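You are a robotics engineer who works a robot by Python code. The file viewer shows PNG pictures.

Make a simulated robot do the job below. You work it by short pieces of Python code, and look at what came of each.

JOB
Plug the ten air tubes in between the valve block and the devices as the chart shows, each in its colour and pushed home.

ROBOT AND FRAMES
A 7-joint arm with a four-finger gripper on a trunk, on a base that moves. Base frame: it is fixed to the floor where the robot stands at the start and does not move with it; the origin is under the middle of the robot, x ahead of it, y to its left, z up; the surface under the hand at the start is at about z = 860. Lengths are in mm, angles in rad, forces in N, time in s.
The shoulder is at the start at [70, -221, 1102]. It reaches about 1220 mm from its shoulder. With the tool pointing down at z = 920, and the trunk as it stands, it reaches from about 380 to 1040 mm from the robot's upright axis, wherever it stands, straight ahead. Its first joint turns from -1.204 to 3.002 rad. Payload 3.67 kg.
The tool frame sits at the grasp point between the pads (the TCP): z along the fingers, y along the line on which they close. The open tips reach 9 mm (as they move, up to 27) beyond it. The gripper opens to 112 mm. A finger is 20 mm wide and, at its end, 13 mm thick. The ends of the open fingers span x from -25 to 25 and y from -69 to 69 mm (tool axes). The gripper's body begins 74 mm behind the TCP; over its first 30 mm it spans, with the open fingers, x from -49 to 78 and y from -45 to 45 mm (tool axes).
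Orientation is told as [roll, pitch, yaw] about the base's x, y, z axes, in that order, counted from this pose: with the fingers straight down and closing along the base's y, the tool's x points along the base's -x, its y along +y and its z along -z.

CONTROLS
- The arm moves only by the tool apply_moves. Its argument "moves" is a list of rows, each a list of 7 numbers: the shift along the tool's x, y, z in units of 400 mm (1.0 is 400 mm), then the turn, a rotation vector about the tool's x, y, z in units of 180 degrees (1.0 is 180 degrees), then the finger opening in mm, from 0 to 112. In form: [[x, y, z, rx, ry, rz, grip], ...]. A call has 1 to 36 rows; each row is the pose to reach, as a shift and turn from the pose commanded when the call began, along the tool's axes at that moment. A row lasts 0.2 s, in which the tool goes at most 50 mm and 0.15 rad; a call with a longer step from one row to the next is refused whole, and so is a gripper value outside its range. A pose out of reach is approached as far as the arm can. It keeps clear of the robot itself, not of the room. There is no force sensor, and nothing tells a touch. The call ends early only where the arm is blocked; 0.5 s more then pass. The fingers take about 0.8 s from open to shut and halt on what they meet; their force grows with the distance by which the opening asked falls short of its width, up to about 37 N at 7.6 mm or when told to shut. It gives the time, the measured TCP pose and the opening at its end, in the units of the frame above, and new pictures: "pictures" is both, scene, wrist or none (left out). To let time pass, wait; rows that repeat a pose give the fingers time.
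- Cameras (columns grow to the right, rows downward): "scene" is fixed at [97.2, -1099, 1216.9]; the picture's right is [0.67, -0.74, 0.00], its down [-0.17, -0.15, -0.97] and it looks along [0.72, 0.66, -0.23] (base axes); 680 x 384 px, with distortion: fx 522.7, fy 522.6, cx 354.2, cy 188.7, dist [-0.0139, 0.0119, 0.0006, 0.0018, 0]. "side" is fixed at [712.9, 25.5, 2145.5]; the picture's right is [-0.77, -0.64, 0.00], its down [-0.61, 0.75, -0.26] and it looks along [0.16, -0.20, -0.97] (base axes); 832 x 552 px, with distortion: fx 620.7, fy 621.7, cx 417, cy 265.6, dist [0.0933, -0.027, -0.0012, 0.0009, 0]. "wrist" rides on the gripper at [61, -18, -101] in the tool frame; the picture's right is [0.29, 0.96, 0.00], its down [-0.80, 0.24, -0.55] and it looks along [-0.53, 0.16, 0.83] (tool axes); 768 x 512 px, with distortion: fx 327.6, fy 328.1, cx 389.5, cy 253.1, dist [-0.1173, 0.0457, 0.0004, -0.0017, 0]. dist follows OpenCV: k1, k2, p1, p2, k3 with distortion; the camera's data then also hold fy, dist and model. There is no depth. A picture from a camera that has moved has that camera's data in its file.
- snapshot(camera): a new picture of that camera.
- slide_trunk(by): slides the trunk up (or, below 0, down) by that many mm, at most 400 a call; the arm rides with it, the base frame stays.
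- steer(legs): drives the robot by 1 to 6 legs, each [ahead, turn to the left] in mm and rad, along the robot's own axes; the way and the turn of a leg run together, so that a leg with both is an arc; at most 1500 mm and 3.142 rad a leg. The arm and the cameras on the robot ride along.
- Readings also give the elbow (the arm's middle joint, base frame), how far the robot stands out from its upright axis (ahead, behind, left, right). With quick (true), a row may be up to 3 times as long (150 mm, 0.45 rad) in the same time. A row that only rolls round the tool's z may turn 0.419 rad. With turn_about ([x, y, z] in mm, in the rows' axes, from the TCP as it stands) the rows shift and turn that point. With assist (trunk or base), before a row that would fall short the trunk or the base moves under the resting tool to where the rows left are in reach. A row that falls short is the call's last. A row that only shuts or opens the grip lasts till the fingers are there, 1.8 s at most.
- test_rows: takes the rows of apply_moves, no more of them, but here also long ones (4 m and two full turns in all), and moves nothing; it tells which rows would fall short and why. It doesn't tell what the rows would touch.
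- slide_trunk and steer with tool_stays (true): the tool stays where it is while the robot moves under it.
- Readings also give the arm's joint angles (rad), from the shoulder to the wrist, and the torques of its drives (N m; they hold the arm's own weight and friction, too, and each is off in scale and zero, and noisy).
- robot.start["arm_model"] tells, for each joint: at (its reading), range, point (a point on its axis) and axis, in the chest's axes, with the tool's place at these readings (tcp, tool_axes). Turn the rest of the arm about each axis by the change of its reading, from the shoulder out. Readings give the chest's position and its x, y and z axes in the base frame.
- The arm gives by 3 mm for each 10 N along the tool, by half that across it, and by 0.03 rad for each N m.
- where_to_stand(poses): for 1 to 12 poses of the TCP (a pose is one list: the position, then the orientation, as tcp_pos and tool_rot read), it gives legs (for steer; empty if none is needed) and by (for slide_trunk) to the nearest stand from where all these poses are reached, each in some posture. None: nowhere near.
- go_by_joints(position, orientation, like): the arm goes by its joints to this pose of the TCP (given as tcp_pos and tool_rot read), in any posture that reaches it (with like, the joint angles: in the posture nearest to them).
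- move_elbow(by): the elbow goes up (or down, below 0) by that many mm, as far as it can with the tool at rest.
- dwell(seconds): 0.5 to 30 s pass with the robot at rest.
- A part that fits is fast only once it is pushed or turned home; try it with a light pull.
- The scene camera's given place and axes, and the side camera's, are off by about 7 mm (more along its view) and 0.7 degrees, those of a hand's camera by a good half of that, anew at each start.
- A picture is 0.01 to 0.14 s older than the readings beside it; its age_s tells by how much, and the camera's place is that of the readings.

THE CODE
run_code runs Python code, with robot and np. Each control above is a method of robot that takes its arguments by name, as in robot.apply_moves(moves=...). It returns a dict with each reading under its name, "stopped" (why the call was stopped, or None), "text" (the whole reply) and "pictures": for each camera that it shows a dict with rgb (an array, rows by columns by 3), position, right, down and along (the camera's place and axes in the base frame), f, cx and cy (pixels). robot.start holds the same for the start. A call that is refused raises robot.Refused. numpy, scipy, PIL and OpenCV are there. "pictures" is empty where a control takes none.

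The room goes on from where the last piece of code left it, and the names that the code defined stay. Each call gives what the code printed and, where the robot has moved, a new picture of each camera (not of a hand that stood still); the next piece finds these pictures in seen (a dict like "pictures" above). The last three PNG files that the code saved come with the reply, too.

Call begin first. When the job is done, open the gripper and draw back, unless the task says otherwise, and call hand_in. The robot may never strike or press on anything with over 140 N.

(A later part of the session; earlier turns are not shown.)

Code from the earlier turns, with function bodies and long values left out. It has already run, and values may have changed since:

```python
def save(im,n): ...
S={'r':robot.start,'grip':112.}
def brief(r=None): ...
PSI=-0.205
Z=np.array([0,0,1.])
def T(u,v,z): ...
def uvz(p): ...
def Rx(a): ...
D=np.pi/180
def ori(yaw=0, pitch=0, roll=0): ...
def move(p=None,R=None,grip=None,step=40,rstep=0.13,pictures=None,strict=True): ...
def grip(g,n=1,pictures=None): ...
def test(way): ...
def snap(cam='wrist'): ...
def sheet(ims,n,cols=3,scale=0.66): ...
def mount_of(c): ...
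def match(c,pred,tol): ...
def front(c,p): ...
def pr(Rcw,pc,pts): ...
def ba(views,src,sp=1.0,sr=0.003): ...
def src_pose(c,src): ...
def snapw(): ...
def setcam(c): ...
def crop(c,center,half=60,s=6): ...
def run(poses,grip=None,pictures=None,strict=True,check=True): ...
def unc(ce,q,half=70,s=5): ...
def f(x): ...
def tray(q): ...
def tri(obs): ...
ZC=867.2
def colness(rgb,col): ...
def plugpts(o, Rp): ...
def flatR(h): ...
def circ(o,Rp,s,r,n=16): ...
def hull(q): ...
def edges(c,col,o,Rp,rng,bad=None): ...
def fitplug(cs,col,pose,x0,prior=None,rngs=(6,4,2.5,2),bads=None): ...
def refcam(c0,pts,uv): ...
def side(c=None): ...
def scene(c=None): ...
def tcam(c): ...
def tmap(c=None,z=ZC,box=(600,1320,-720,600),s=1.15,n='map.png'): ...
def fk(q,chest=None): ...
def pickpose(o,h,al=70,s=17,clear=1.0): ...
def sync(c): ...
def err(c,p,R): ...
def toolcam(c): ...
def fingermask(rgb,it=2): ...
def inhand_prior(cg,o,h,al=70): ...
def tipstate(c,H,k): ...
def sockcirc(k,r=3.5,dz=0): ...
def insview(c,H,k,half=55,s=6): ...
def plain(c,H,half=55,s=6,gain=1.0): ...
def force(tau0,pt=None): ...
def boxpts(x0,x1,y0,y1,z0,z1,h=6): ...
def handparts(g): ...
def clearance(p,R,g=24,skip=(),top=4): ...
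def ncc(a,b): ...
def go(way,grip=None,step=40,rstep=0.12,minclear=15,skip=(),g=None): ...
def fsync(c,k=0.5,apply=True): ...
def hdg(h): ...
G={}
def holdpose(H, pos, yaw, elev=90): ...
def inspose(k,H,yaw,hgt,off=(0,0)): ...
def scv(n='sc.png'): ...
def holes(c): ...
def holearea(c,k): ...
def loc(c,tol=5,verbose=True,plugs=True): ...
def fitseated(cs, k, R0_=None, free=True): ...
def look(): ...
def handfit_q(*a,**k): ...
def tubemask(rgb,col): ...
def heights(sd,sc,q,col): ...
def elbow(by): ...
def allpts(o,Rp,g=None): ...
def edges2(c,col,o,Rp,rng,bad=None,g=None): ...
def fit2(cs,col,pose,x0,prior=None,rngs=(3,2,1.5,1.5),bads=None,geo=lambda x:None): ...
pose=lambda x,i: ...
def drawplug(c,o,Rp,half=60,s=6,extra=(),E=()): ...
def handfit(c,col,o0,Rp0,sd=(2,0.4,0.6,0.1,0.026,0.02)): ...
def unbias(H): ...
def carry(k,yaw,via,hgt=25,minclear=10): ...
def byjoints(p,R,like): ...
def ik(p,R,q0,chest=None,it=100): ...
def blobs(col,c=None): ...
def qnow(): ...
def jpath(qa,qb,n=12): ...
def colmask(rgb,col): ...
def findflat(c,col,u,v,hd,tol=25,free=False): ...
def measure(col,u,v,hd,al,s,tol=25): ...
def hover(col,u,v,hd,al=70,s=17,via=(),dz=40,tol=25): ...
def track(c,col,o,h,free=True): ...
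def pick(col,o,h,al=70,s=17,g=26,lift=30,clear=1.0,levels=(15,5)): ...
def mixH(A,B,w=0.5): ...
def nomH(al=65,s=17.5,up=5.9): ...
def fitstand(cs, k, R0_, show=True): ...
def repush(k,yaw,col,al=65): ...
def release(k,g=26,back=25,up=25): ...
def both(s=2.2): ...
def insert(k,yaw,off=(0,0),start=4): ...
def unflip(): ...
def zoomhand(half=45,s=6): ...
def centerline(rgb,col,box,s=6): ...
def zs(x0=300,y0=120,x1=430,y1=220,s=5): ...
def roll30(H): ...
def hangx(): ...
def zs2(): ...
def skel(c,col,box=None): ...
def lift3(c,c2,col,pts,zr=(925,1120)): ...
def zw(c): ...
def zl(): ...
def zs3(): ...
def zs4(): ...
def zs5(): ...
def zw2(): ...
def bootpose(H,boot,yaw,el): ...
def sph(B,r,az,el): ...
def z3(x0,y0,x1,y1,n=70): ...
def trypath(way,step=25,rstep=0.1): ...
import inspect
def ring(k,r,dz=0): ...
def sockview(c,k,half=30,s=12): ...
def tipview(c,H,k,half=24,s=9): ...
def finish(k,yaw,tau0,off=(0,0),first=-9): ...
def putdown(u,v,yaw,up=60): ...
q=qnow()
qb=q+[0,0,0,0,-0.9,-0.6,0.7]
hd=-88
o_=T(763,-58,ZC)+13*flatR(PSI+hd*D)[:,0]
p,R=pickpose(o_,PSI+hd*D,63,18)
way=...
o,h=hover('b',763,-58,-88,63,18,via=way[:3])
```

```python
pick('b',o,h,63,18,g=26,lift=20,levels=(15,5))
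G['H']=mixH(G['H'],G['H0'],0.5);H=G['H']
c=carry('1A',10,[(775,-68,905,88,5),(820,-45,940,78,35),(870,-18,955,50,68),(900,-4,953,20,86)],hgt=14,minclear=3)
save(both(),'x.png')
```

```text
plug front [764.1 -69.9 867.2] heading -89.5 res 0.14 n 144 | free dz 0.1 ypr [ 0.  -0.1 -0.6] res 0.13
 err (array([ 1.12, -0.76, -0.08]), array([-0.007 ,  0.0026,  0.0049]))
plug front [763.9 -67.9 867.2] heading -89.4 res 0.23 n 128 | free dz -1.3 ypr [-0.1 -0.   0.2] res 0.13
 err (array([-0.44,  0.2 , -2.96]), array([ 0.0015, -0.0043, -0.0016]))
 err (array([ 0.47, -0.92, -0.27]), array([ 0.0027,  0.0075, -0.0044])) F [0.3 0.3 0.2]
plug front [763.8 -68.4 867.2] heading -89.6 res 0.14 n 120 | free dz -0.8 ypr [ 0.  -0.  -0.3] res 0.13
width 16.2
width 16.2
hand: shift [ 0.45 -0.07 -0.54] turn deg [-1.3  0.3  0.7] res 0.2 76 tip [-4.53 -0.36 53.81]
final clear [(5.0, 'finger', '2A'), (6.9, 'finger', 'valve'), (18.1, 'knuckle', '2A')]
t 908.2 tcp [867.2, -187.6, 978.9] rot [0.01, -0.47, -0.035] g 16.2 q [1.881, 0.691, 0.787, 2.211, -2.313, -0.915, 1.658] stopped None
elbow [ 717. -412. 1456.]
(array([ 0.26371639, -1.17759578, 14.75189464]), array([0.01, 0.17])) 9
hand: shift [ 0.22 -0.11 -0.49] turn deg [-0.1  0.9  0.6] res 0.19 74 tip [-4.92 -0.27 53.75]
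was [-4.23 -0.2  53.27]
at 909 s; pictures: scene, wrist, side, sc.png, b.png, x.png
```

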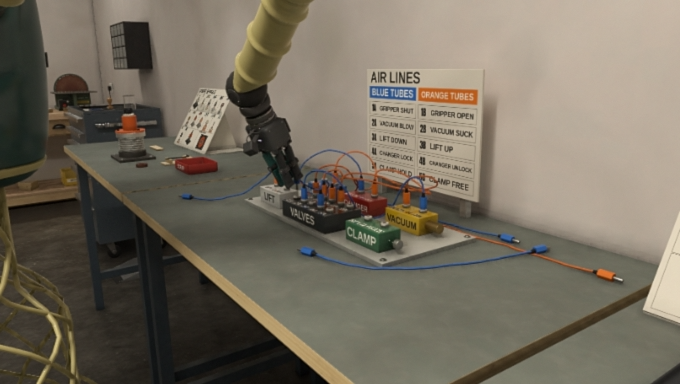

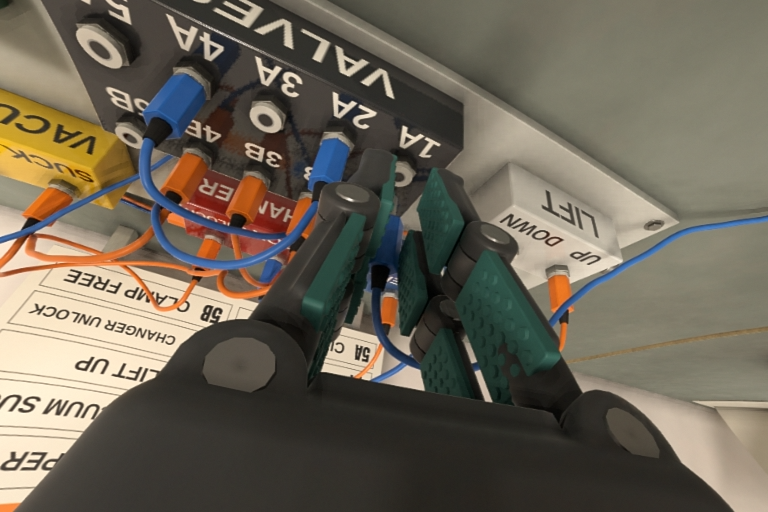

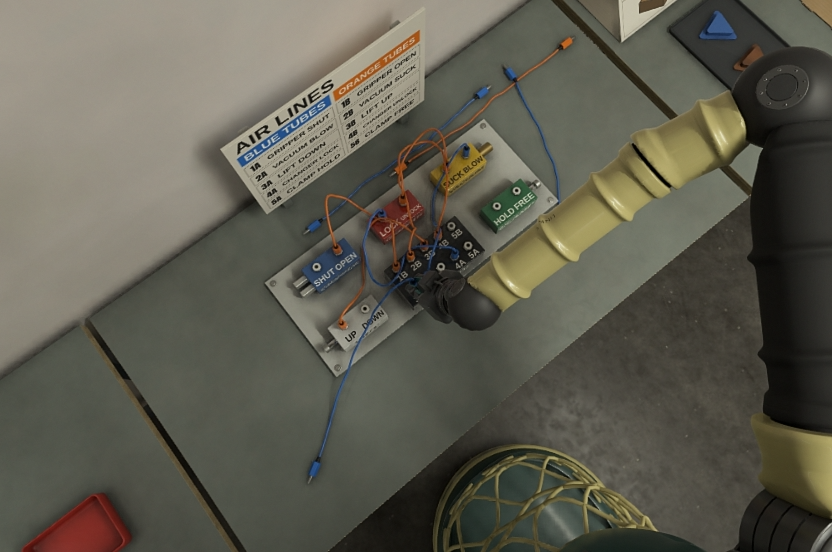

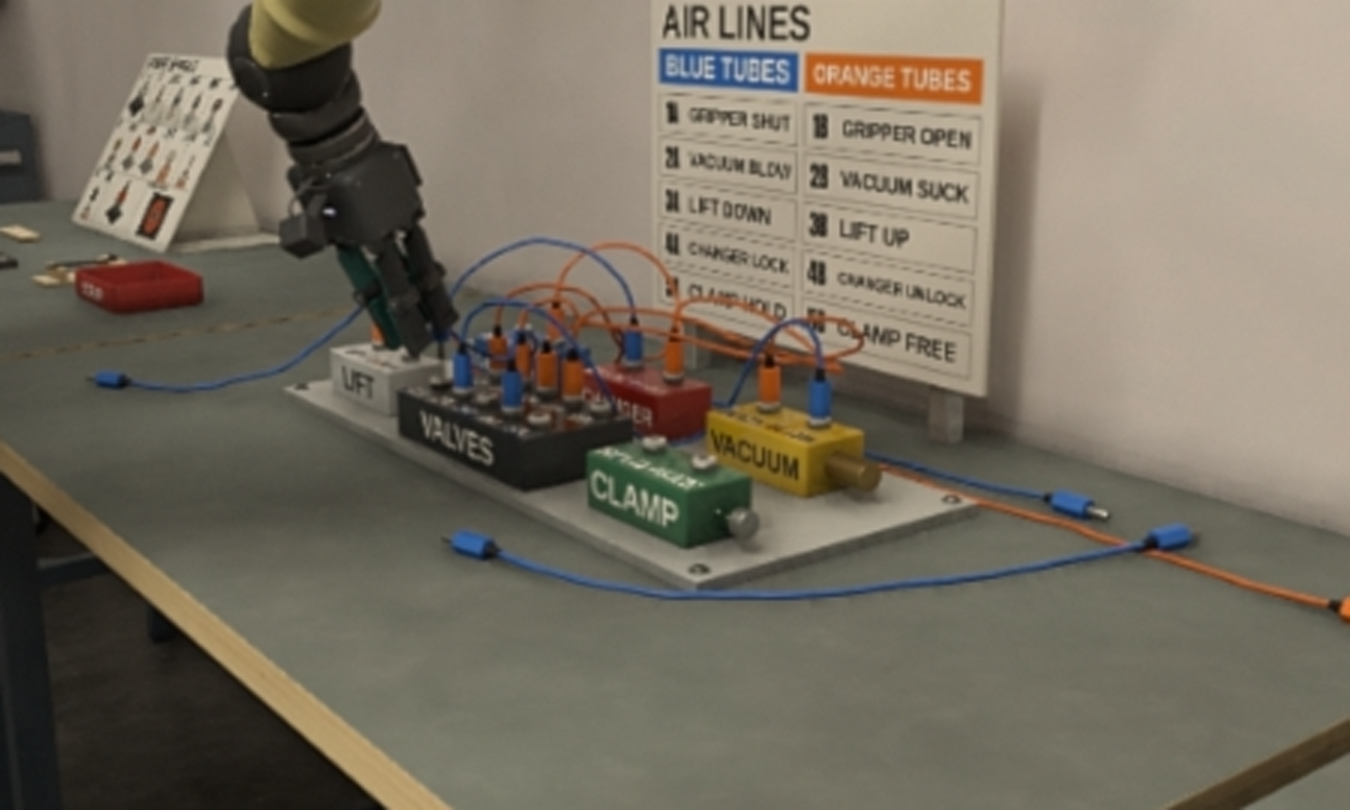

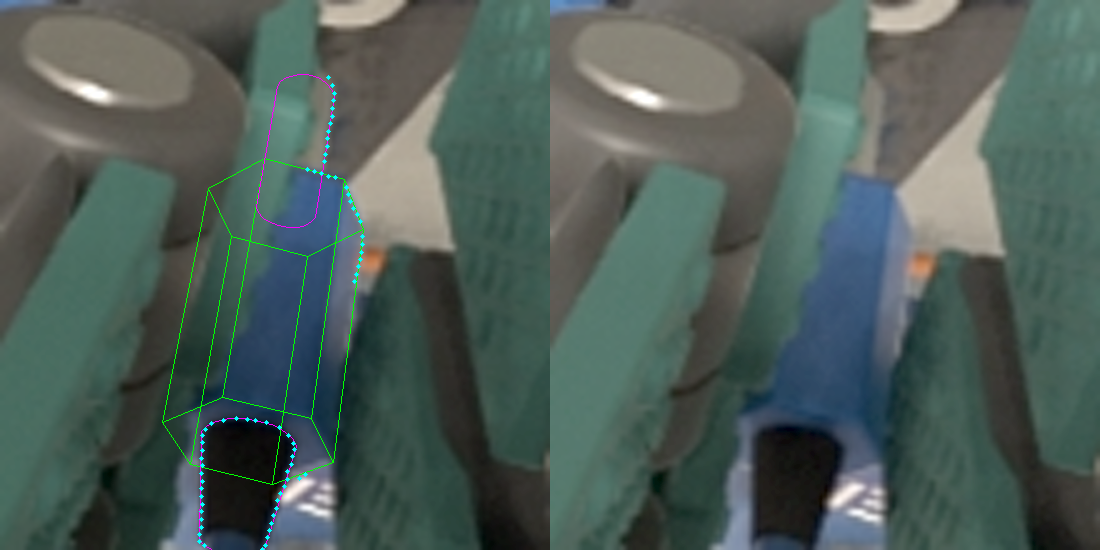

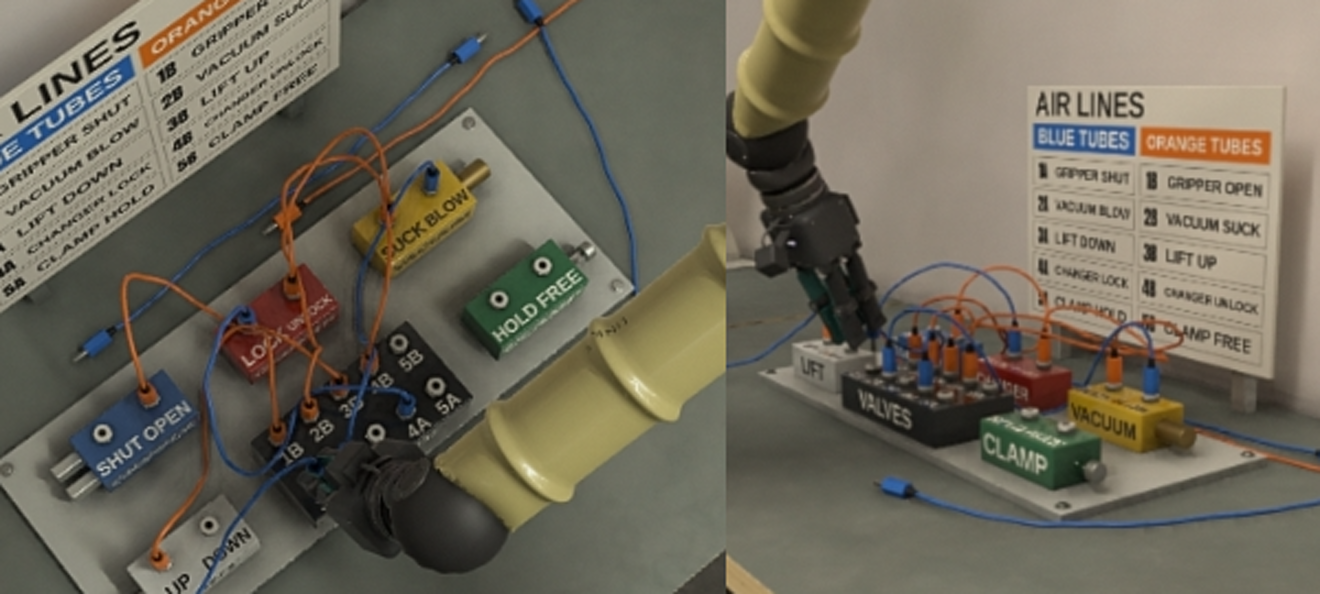

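```python
G['H']=mixH(G['H'],G['H3'],0.4)
ok=insert('1A',8)
if ok:
    c=release('1A',22,25,25);sheet([G['seat']],'b.png',1,1)
```

```text
above [ 0.31 -0.31  4.39] [ 0.02 -0.1 ] 8
above [-0.04  0.06  4.02] [-0.05 -0.16] 8
-4 tip [-0.06  0.21 -3.91] refit [ 0.99  0.27 -4.17] F [0.8 3.3 1.1] w 16.2 n 8
-9 tip [-0.05  0.24 -8.58] refit [ 0.6   0.22 -8.98] F [-0.7  1.2  2. ] w 16.2 n 8
-24 tip [  0.1    0.16 -16.02] refit [  0.7    0.26 -16.32] F [ 1.1  1.1 17.8] w 16.2 n 8
-13.5 tip [ -0.12   0.05 -15.98] refit [  0.59   0.17 -16.27] F [-1.3  0.6 -4.4] w 16.2 n 8
-23 tip [ 1.000e-02  1.000e-01 -1.607e+01] refit [  0.77   0.32 -16.38] F [-2.9 -3.2 15.5] w 16.2 n 8
1A HOME
1A offset [0.05 0.04 0.13] roll 26.2 tilt [ 0.1 -0.5] res 0.16 82
at 919 s; pictures: scene, wrist, side, a.png, b.png
```

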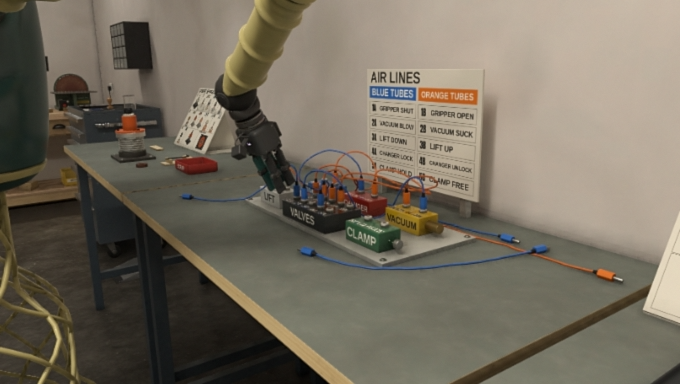

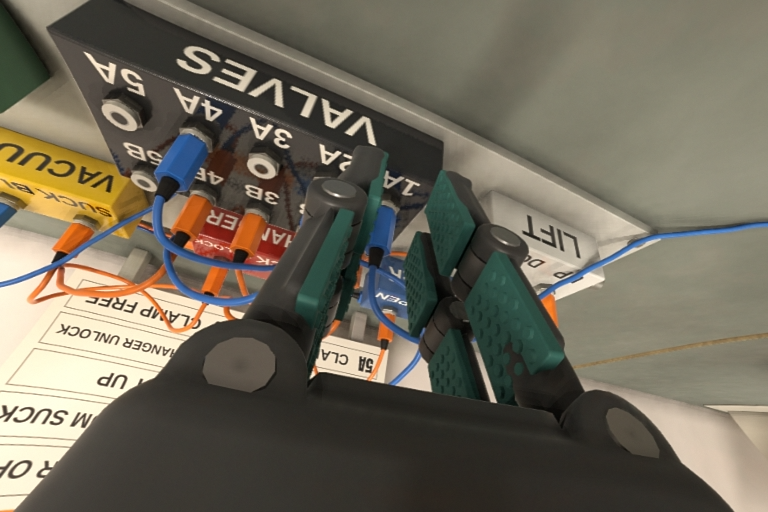

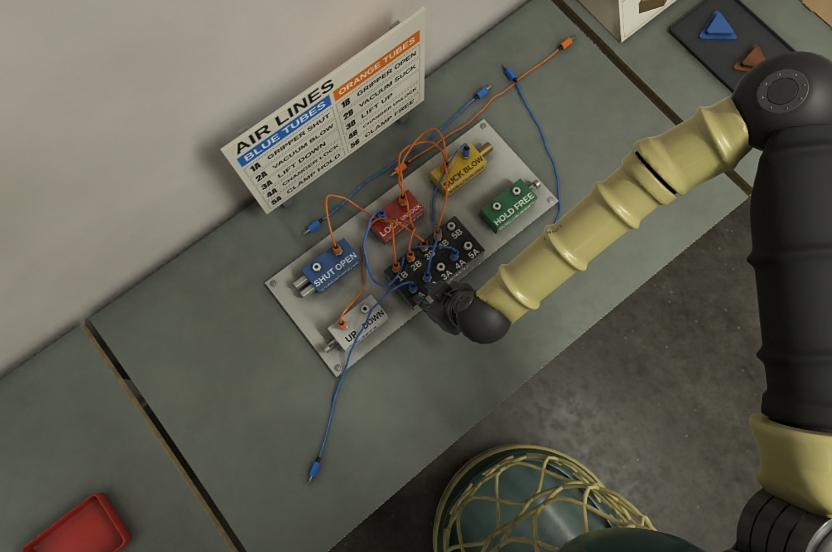

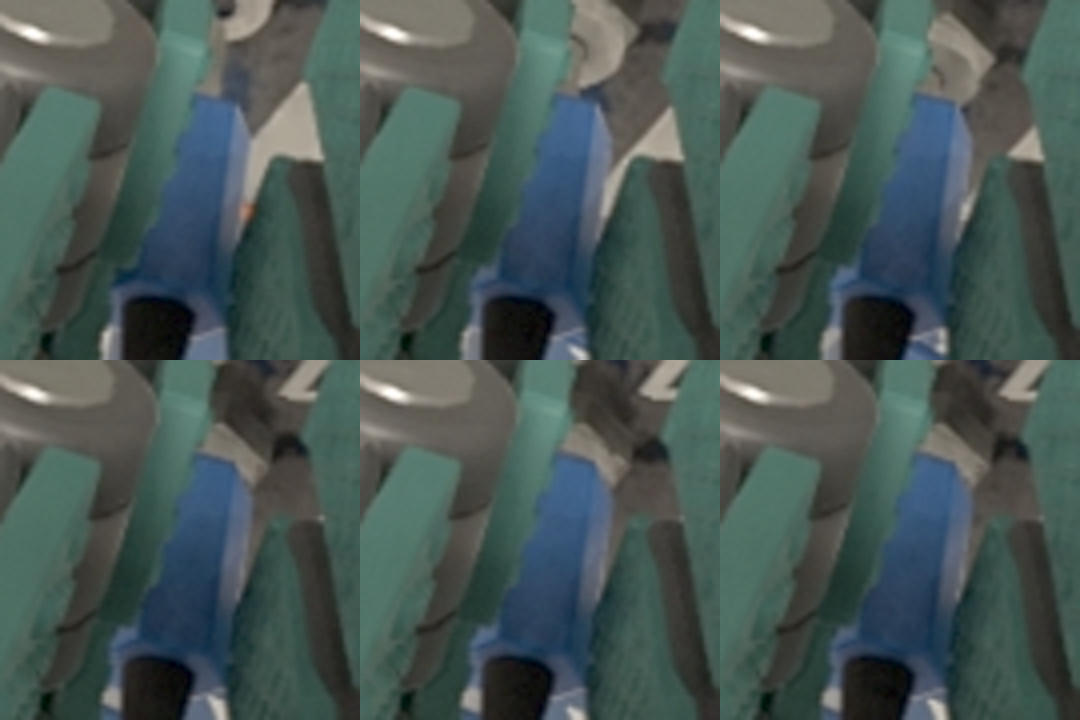

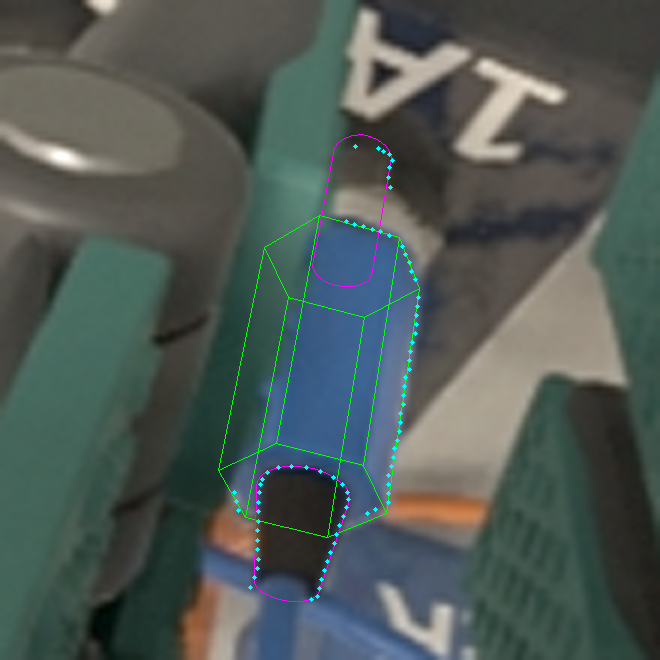

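```python
move(S['p']+G['x']*50+20*Z,step=15)
go([(T(790,30,1080),ori(0,-15))],grip=44);brief()
blobs('b');save(both(),'x.png')
```

```text
t 922.2 tcp [781.5, -131.3, 1080.2] rot [0.003, -0.264, -0.199] g 43.4 q [2.056, 0.646, 0.916, 2.367, -1.831, -1.082, 1.73] stopped None
b [1171. -495.] axis 168 1088
b [1176. -415.] axis 96 1096
b [1166.   69.] axis 95 999
b [1084.  138.] axis 18 1367
b [1082.   48.] axis 160 1401
b [1052.   95.] axis 98 226
b [1052.   69.] axis 89 200
b [937. -11.] axis 64 188
b [925.  -9.] axis 79 317
b [923. -45.] axis 52 210
b [ 923. -120.] axis 52 210
b [770. 364.] axis 118 953
at 922 s; pictures: scene, wrist, side, x.png
```

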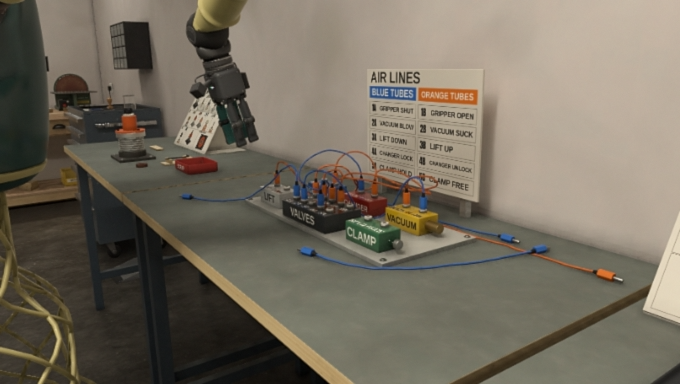

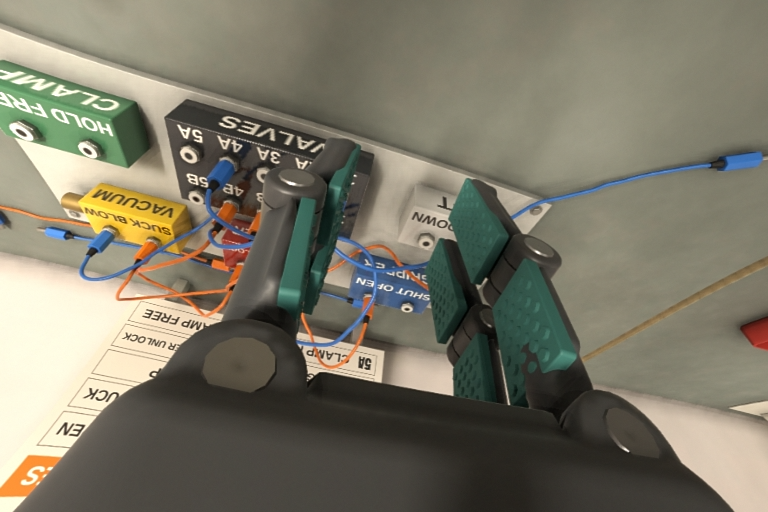

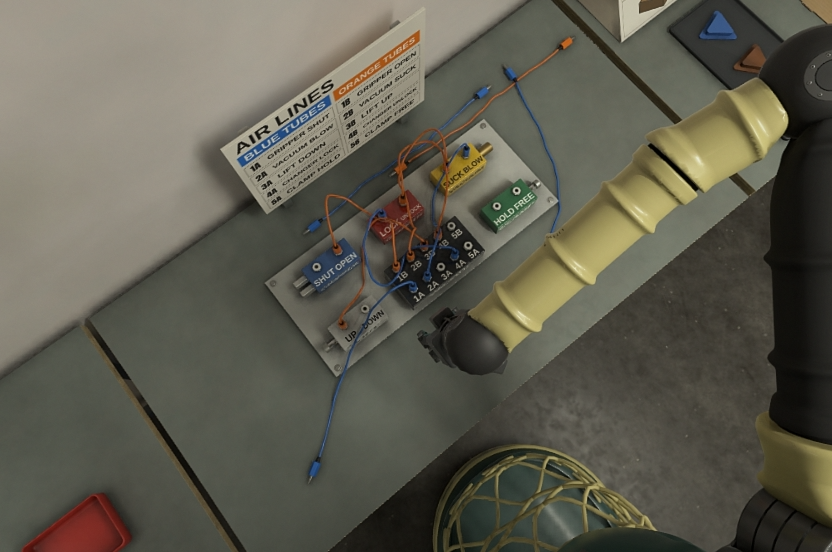

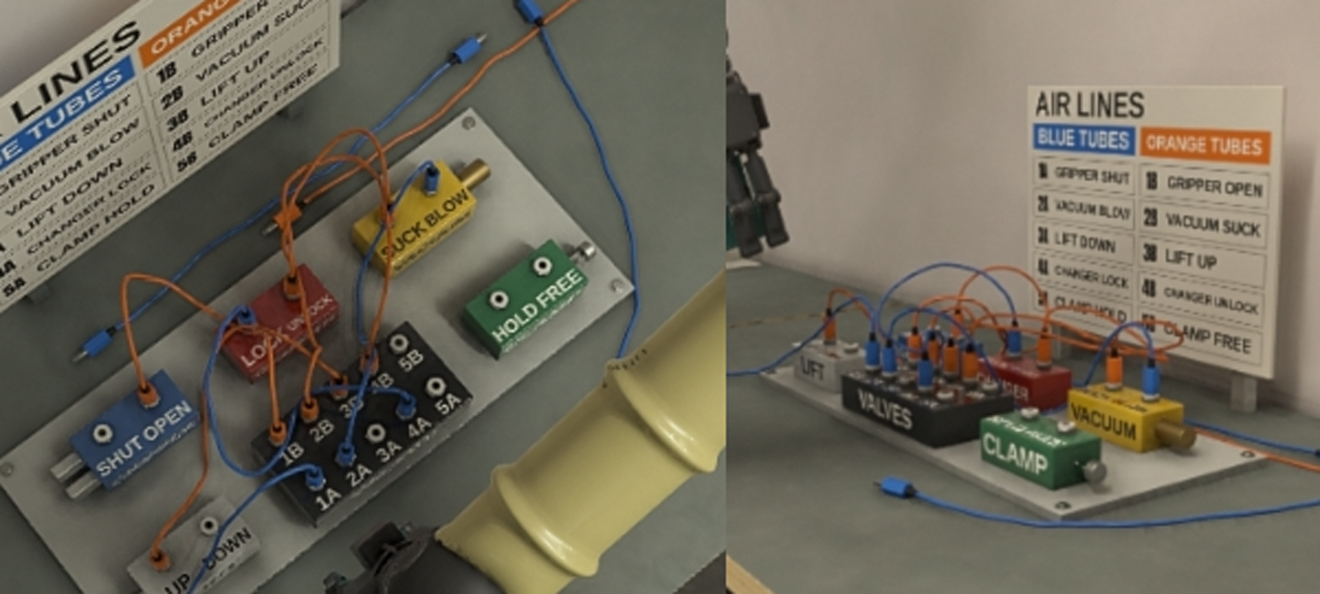

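```python
hd=118;o_=T(770,364,ZC)+13*flatR(PSI+hd*D)[:,0];p,R=pickpose(o_,PSI+hd*D,60,18.5)
print(clearance(p,R,26,skip=['table']))
H=nomH(60,16)
for yaw in (-75,-90,-105,-120,-135):
    print(yaw,clearance(*inspose('SHUT',H,yaw,-16),16,skip=['SHUT'],top=3))
way=[(T(760,250,1100),ori(-45,25)),(p+[0,0,110],R),(p+[0,0,45],R)]
print(trypath(way))
o,h=hover('b',770,364,118,60,18.5,via=way[:1],dz=45)
```

```text
[(40.7, 'wrist', 'UP'), (53.3, 'body', 'plate'), (56.3, 'wrist', 'lift'), (56.9, 'body', 'liftrod')]
-75 [(1.4, 'finger', 'grip'), (7.3, 'finger', 'griprod'), (36.2, 'finger', 'OPEN')]
-90 [(4.8, 'finger', 'grip'), (7.3, 'finger', 'griprod'), (40.0, 'finger', 'OPEN')]
-105 [(3.4, 'finger', 'grip'), (7.3, 'finger', 'griprod'), (36.5, 'finger', 'OPEN')]
-120 [(4.7, 'finger', 'grip'), (7.3, 'finger', 'griprod'), (31.2, 'finger', 'OPEN')]
-135 [(3.0, 'finger', 'grip'), (7.6, 'finger', 'griprod'), (27.0, 'finger', 'OPEN')]
every row is in reach
t 926.8 tcp [831.6, 186.9, 941.9] rot [0.001, 1.049, -1.283] g 43.4 q [1.26, 0.405, 1.36, 1.772, -0.902, -0.62, 1.874] stopped None
elbow [ 780. -272. 1186.]
plug front [763.6 376.9 867.2] heading 120.0 res 0.13 122
  free fit: shift [ 0.1 -0.  -0.5] yaw,pitch,roll [-0.5  2.6 -1.3] res 0.11
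clear [(22.9, 'knuckle', 'table'), (35.5, 'body', 'table'), (37.1, 'wrist', 'UP')]
at 927 s; pictures: scene, wrist, side, a.png
```

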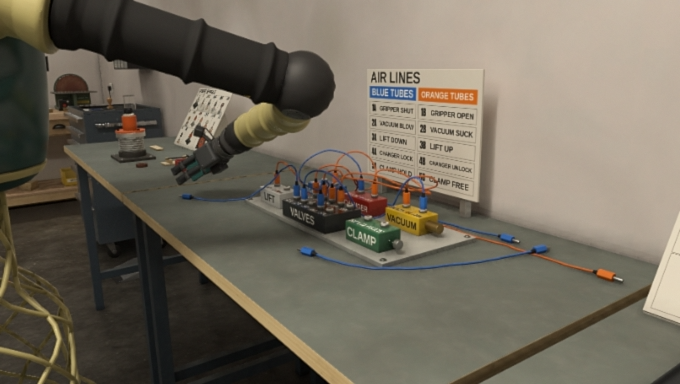

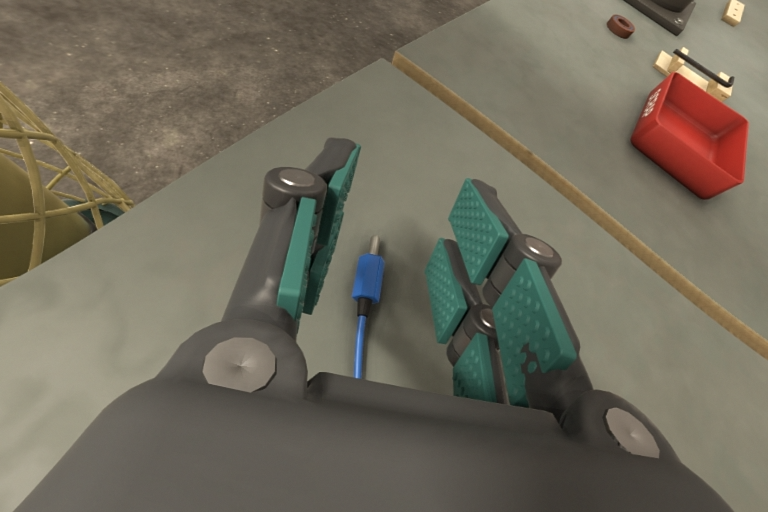

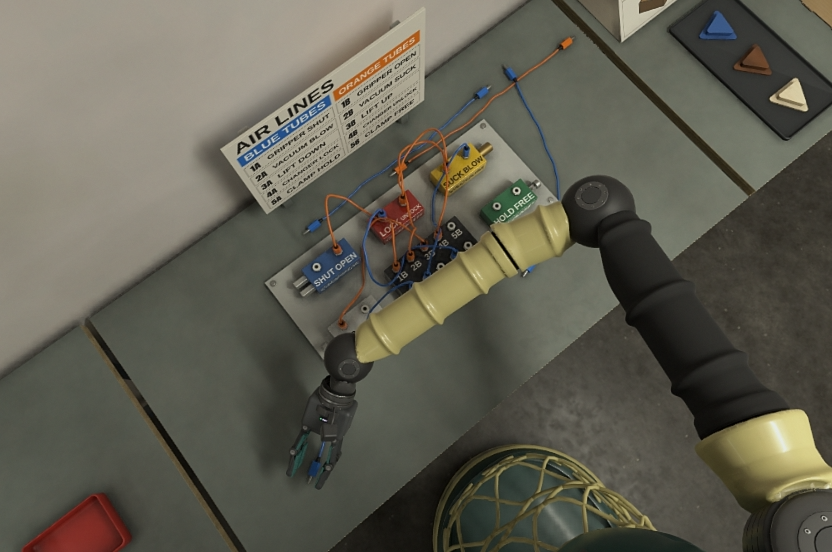

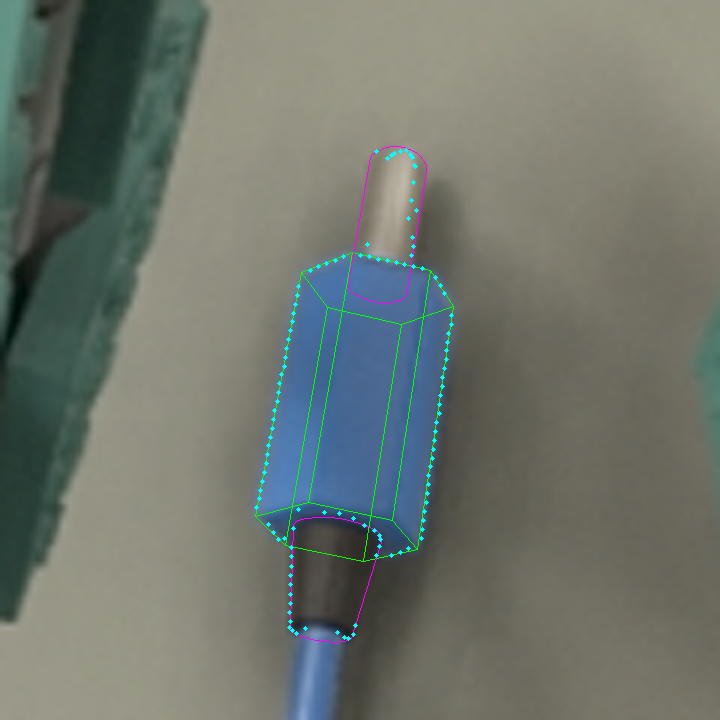

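```python
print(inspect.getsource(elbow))
elbow(220)
o,h=measure('b',770,364,120,60,18.5)
pick('b',o,h,60,18.5,g=26,lift=25,levels=(18,6));brief();print('elbow',uvz(S['r']['elbow']).round())
```

```text
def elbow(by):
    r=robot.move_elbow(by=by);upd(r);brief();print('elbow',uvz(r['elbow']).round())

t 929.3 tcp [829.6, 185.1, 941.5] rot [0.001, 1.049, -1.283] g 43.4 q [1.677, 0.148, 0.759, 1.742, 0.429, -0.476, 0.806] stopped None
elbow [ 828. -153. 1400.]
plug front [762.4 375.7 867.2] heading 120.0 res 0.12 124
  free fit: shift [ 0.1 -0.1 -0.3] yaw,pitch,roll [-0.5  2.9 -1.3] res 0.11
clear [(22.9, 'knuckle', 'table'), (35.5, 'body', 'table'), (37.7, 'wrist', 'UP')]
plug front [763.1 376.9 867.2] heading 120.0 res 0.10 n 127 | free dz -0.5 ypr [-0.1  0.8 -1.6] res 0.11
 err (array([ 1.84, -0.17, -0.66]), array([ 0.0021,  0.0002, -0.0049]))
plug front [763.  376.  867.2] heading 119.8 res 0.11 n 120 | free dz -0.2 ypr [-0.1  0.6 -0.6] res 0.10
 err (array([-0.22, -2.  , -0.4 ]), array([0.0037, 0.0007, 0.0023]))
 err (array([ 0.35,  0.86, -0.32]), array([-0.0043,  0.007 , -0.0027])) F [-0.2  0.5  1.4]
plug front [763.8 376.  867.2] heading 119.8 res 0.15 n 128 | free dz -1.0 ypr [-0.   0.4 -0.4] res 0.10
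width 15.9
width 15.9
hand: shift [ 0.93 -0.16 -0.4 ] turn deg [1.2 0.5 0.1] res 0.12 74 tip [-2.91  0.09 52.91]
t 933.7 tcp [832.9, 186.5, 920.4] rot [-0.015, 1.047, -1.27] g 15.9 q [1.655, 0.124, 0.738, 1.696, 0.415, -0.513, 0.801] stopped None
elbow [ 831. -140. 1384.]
at 934 s; pictures: scene, wrist, side, a.png
```

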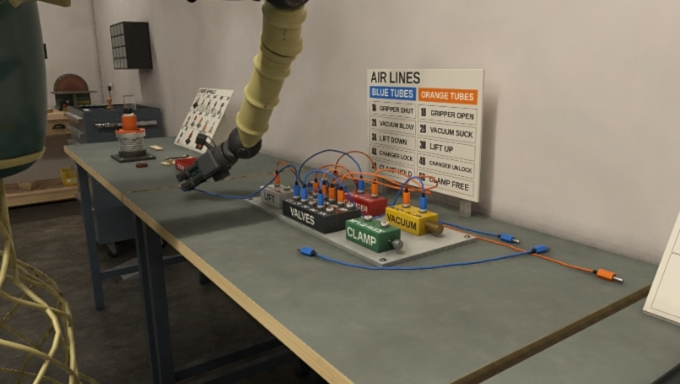

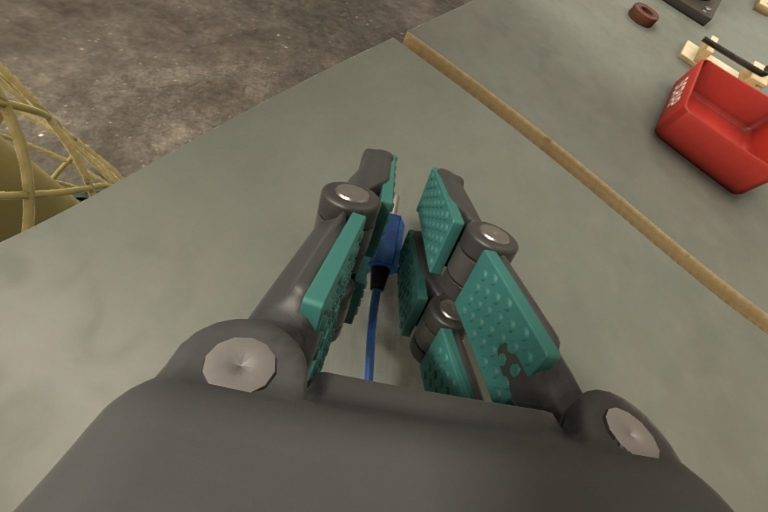

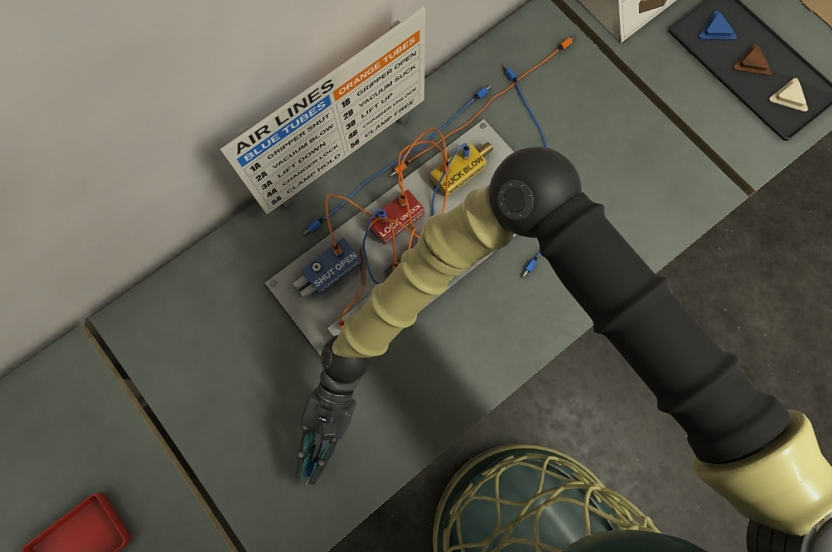

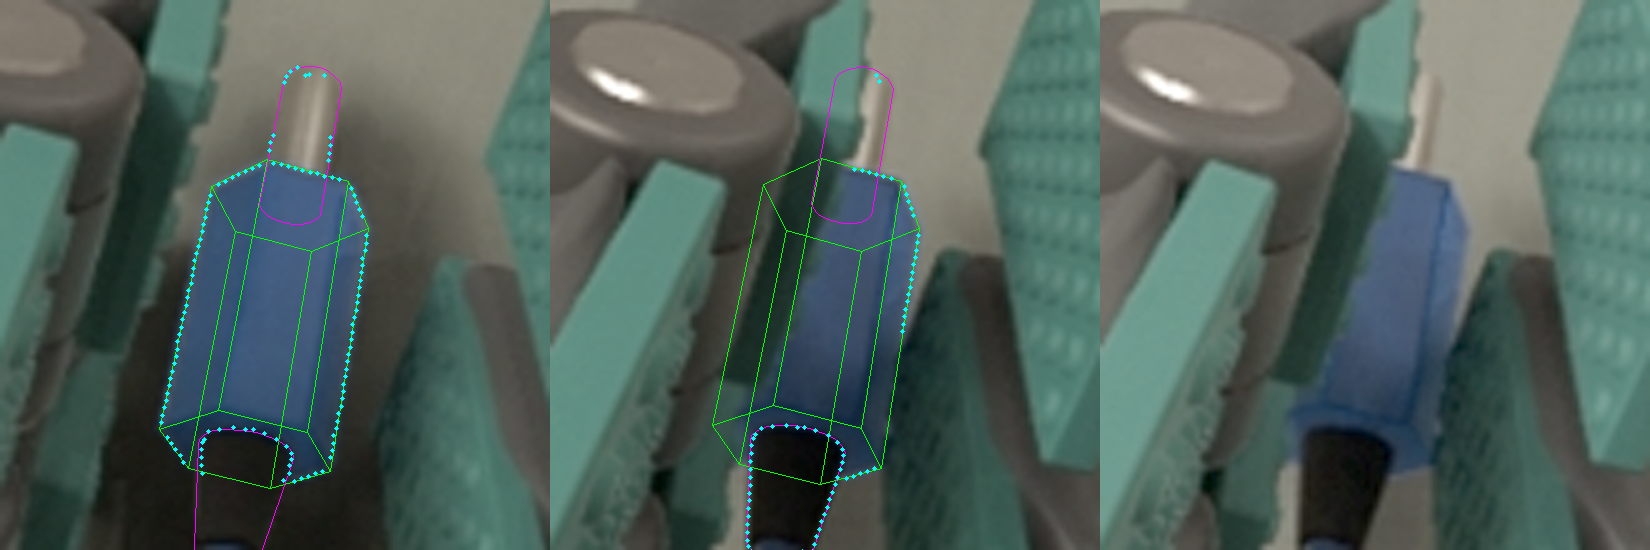

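```python
G['H']=mixH(G['H'],G['H0'],0.5);H=G['H']
B=np.array([915,0,957.])
way=[bootpose(H,sph(B,r,az,el),yaw,e) for r,az,el,yaw,e in[(372,110,2,-62,10),(372,106,18,-66,22),(372,98,34,-75,25)]]
print(trypath(way));go(way,step=20,rstep=0.08,minclear=10);brief();print('elbow',uvz(S['r']['elbow']).round())
save(both(),'x.png')
```

```text
every row is in reach
t 937.4 tcp [918.1, 141.5, 1187.1] rot [0.0, 0.611, -1.513] g 15.9 q [2.388, -0.075, 0.557, 1.836, 0.55, -0.548, 1.299] stopped None
elbow [ 688.  -41. 1720.]
at 937 s; pictures: scene, wrist, side, x.png
```

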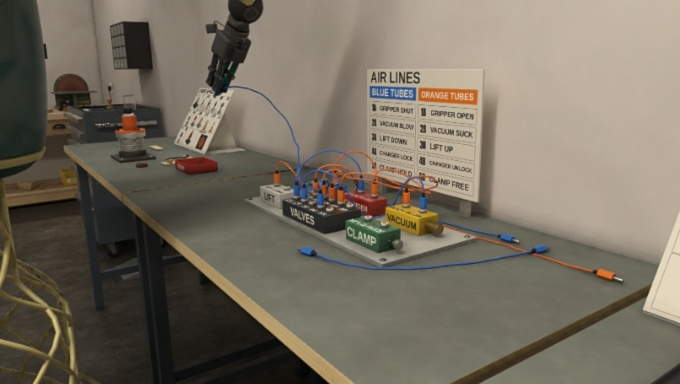

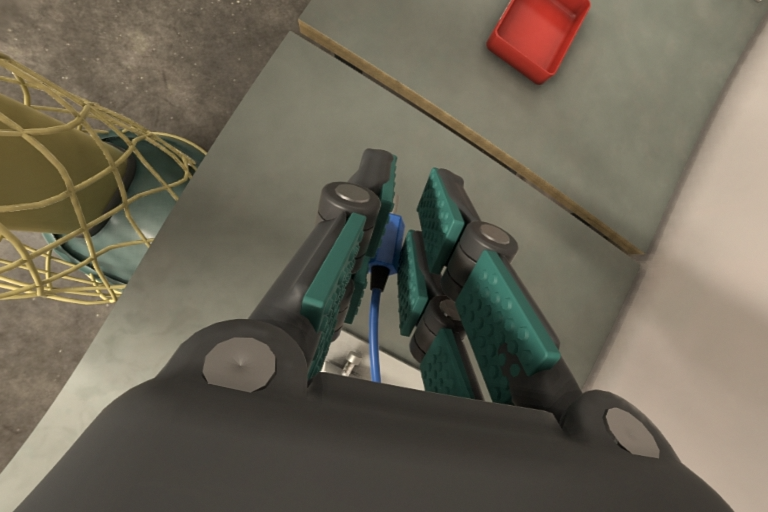

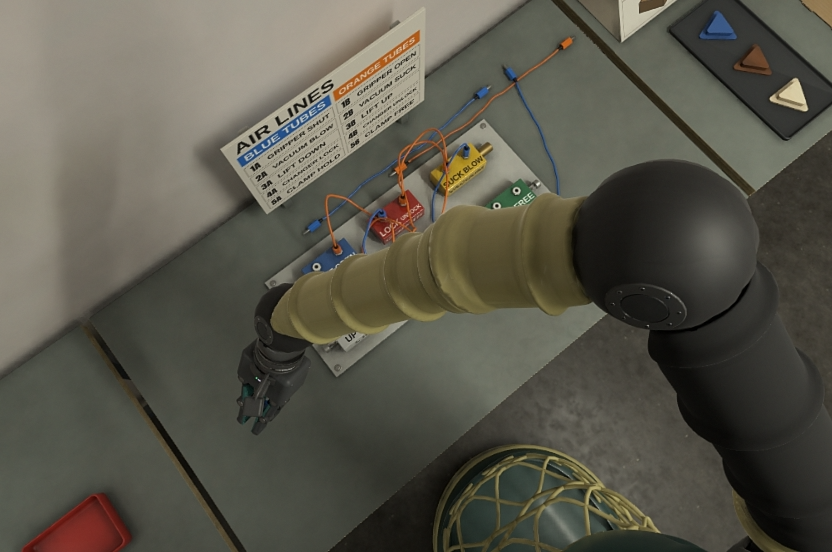

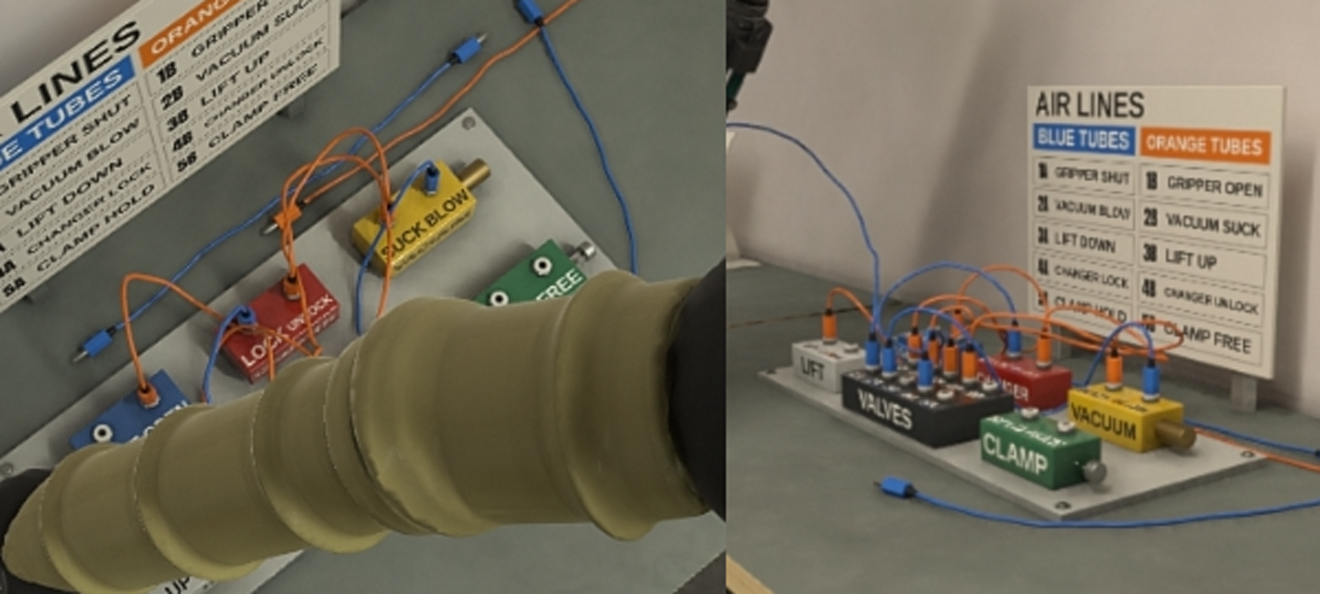

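```python
way=[bootpose(H,sph(B,r,az,el),yaw,e) for r,az,el,yaw,e in[(368,75,34,-95,32),(360,52,28,-115,45),(340,47,15,-120,62)]]
print(trypath(way+[inspose('SHUT',H,-120,14)]));go(way,step=20,rstep=0.08,minclear=10);brief();print('elbow',uvz(S['r']['elbow']).round())
save(both(),'x.png')
```

```text
every row is in reach
t 941.9 tcp [1184.7, 24.9, 1049.5] rot [-0.003, -0.034, -2.297] g 15.9 q [1.923, -0.363, 0.188, 0.901, -0.086, -1.03, 2.55] stopped None
elbow [ 777.   94. 1502.]
at 942 s; pictures: scene, wrist, side, x.png
```

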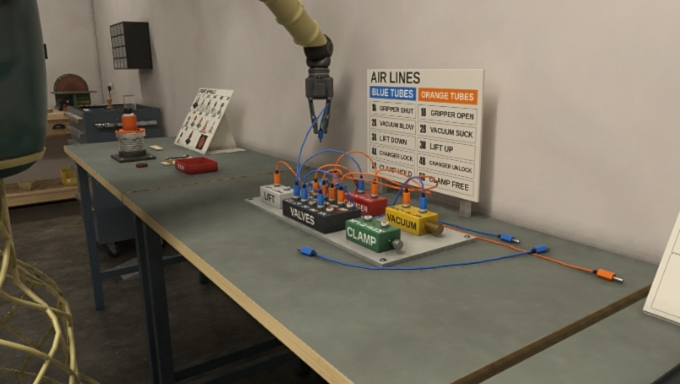

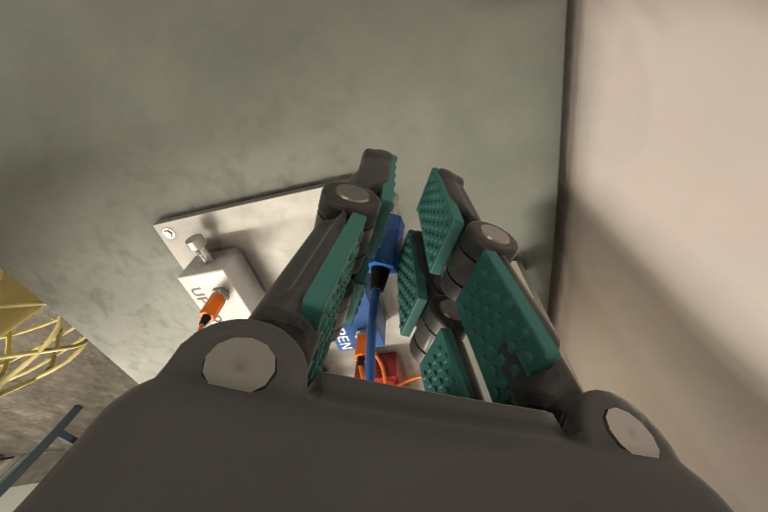

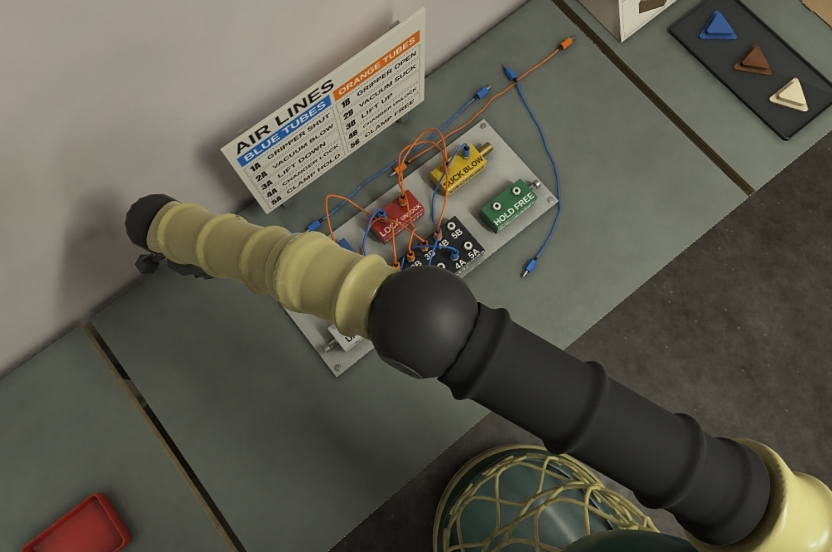

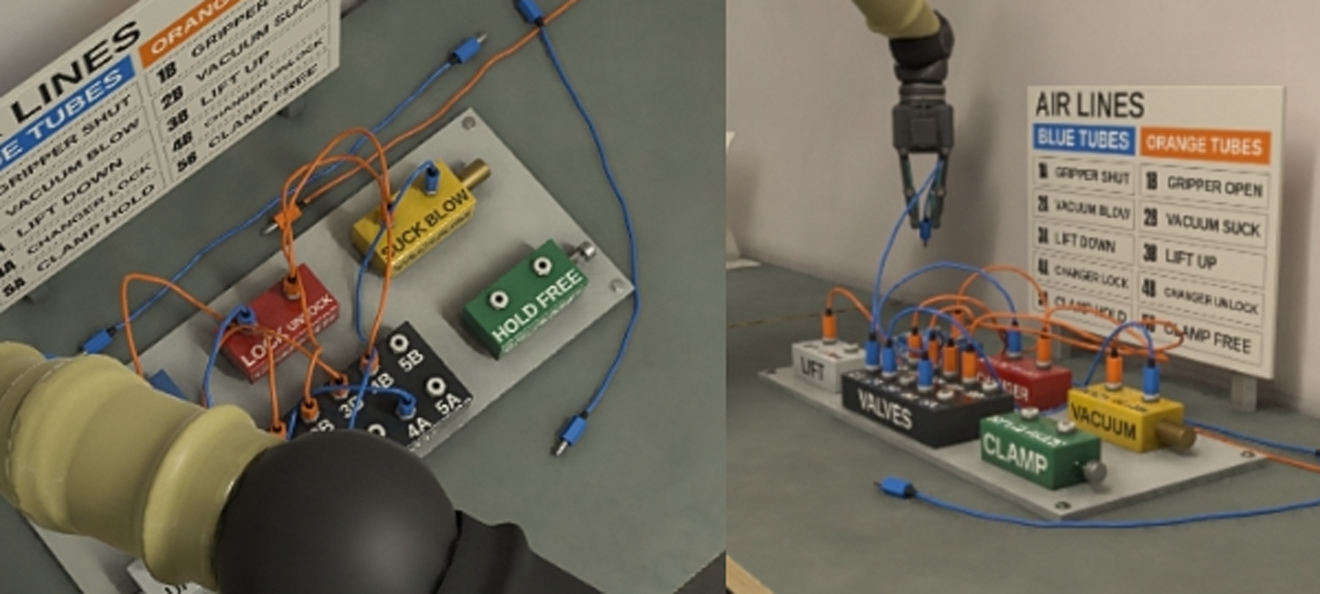

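```python
c=carry('SHUT',-115,[(1120,190,985,-118,80),(1085,140,962,-115,88)],hgt=14,minclear=3)
save(both(),'x.png')
```

```text
final clear [(5.2, 'finger', 'grip'), (9.6, 'finger', 'griprod'), (32.7, 'finger', 'OPEN')]
t 944.5 tcp [1096.8, -76.1, 978.1] rot [0.003, -0.522, -2.217] g 15.9 q [1.834, -0.339, 0.187, 0.977, -0.456, -1.283, 2.639] stopped None
elbow [ 788.   81. 1460.]
(array([ 2.57281086, -0.12422335, 15.2574681 ]), array([ 0.08, -0.1 ])) 2
hand: shift [ 0.89 -0.14 -0.44] turn deg [3.2 0.  0.3] res 0.2 78 tip [-2.69 -0.06 52.74]
was [-2.740e+00  2.000e-02  5.215e+01]
at 945 s; pictures: scene, wrist, side, sc.png, b.png, x.png
```

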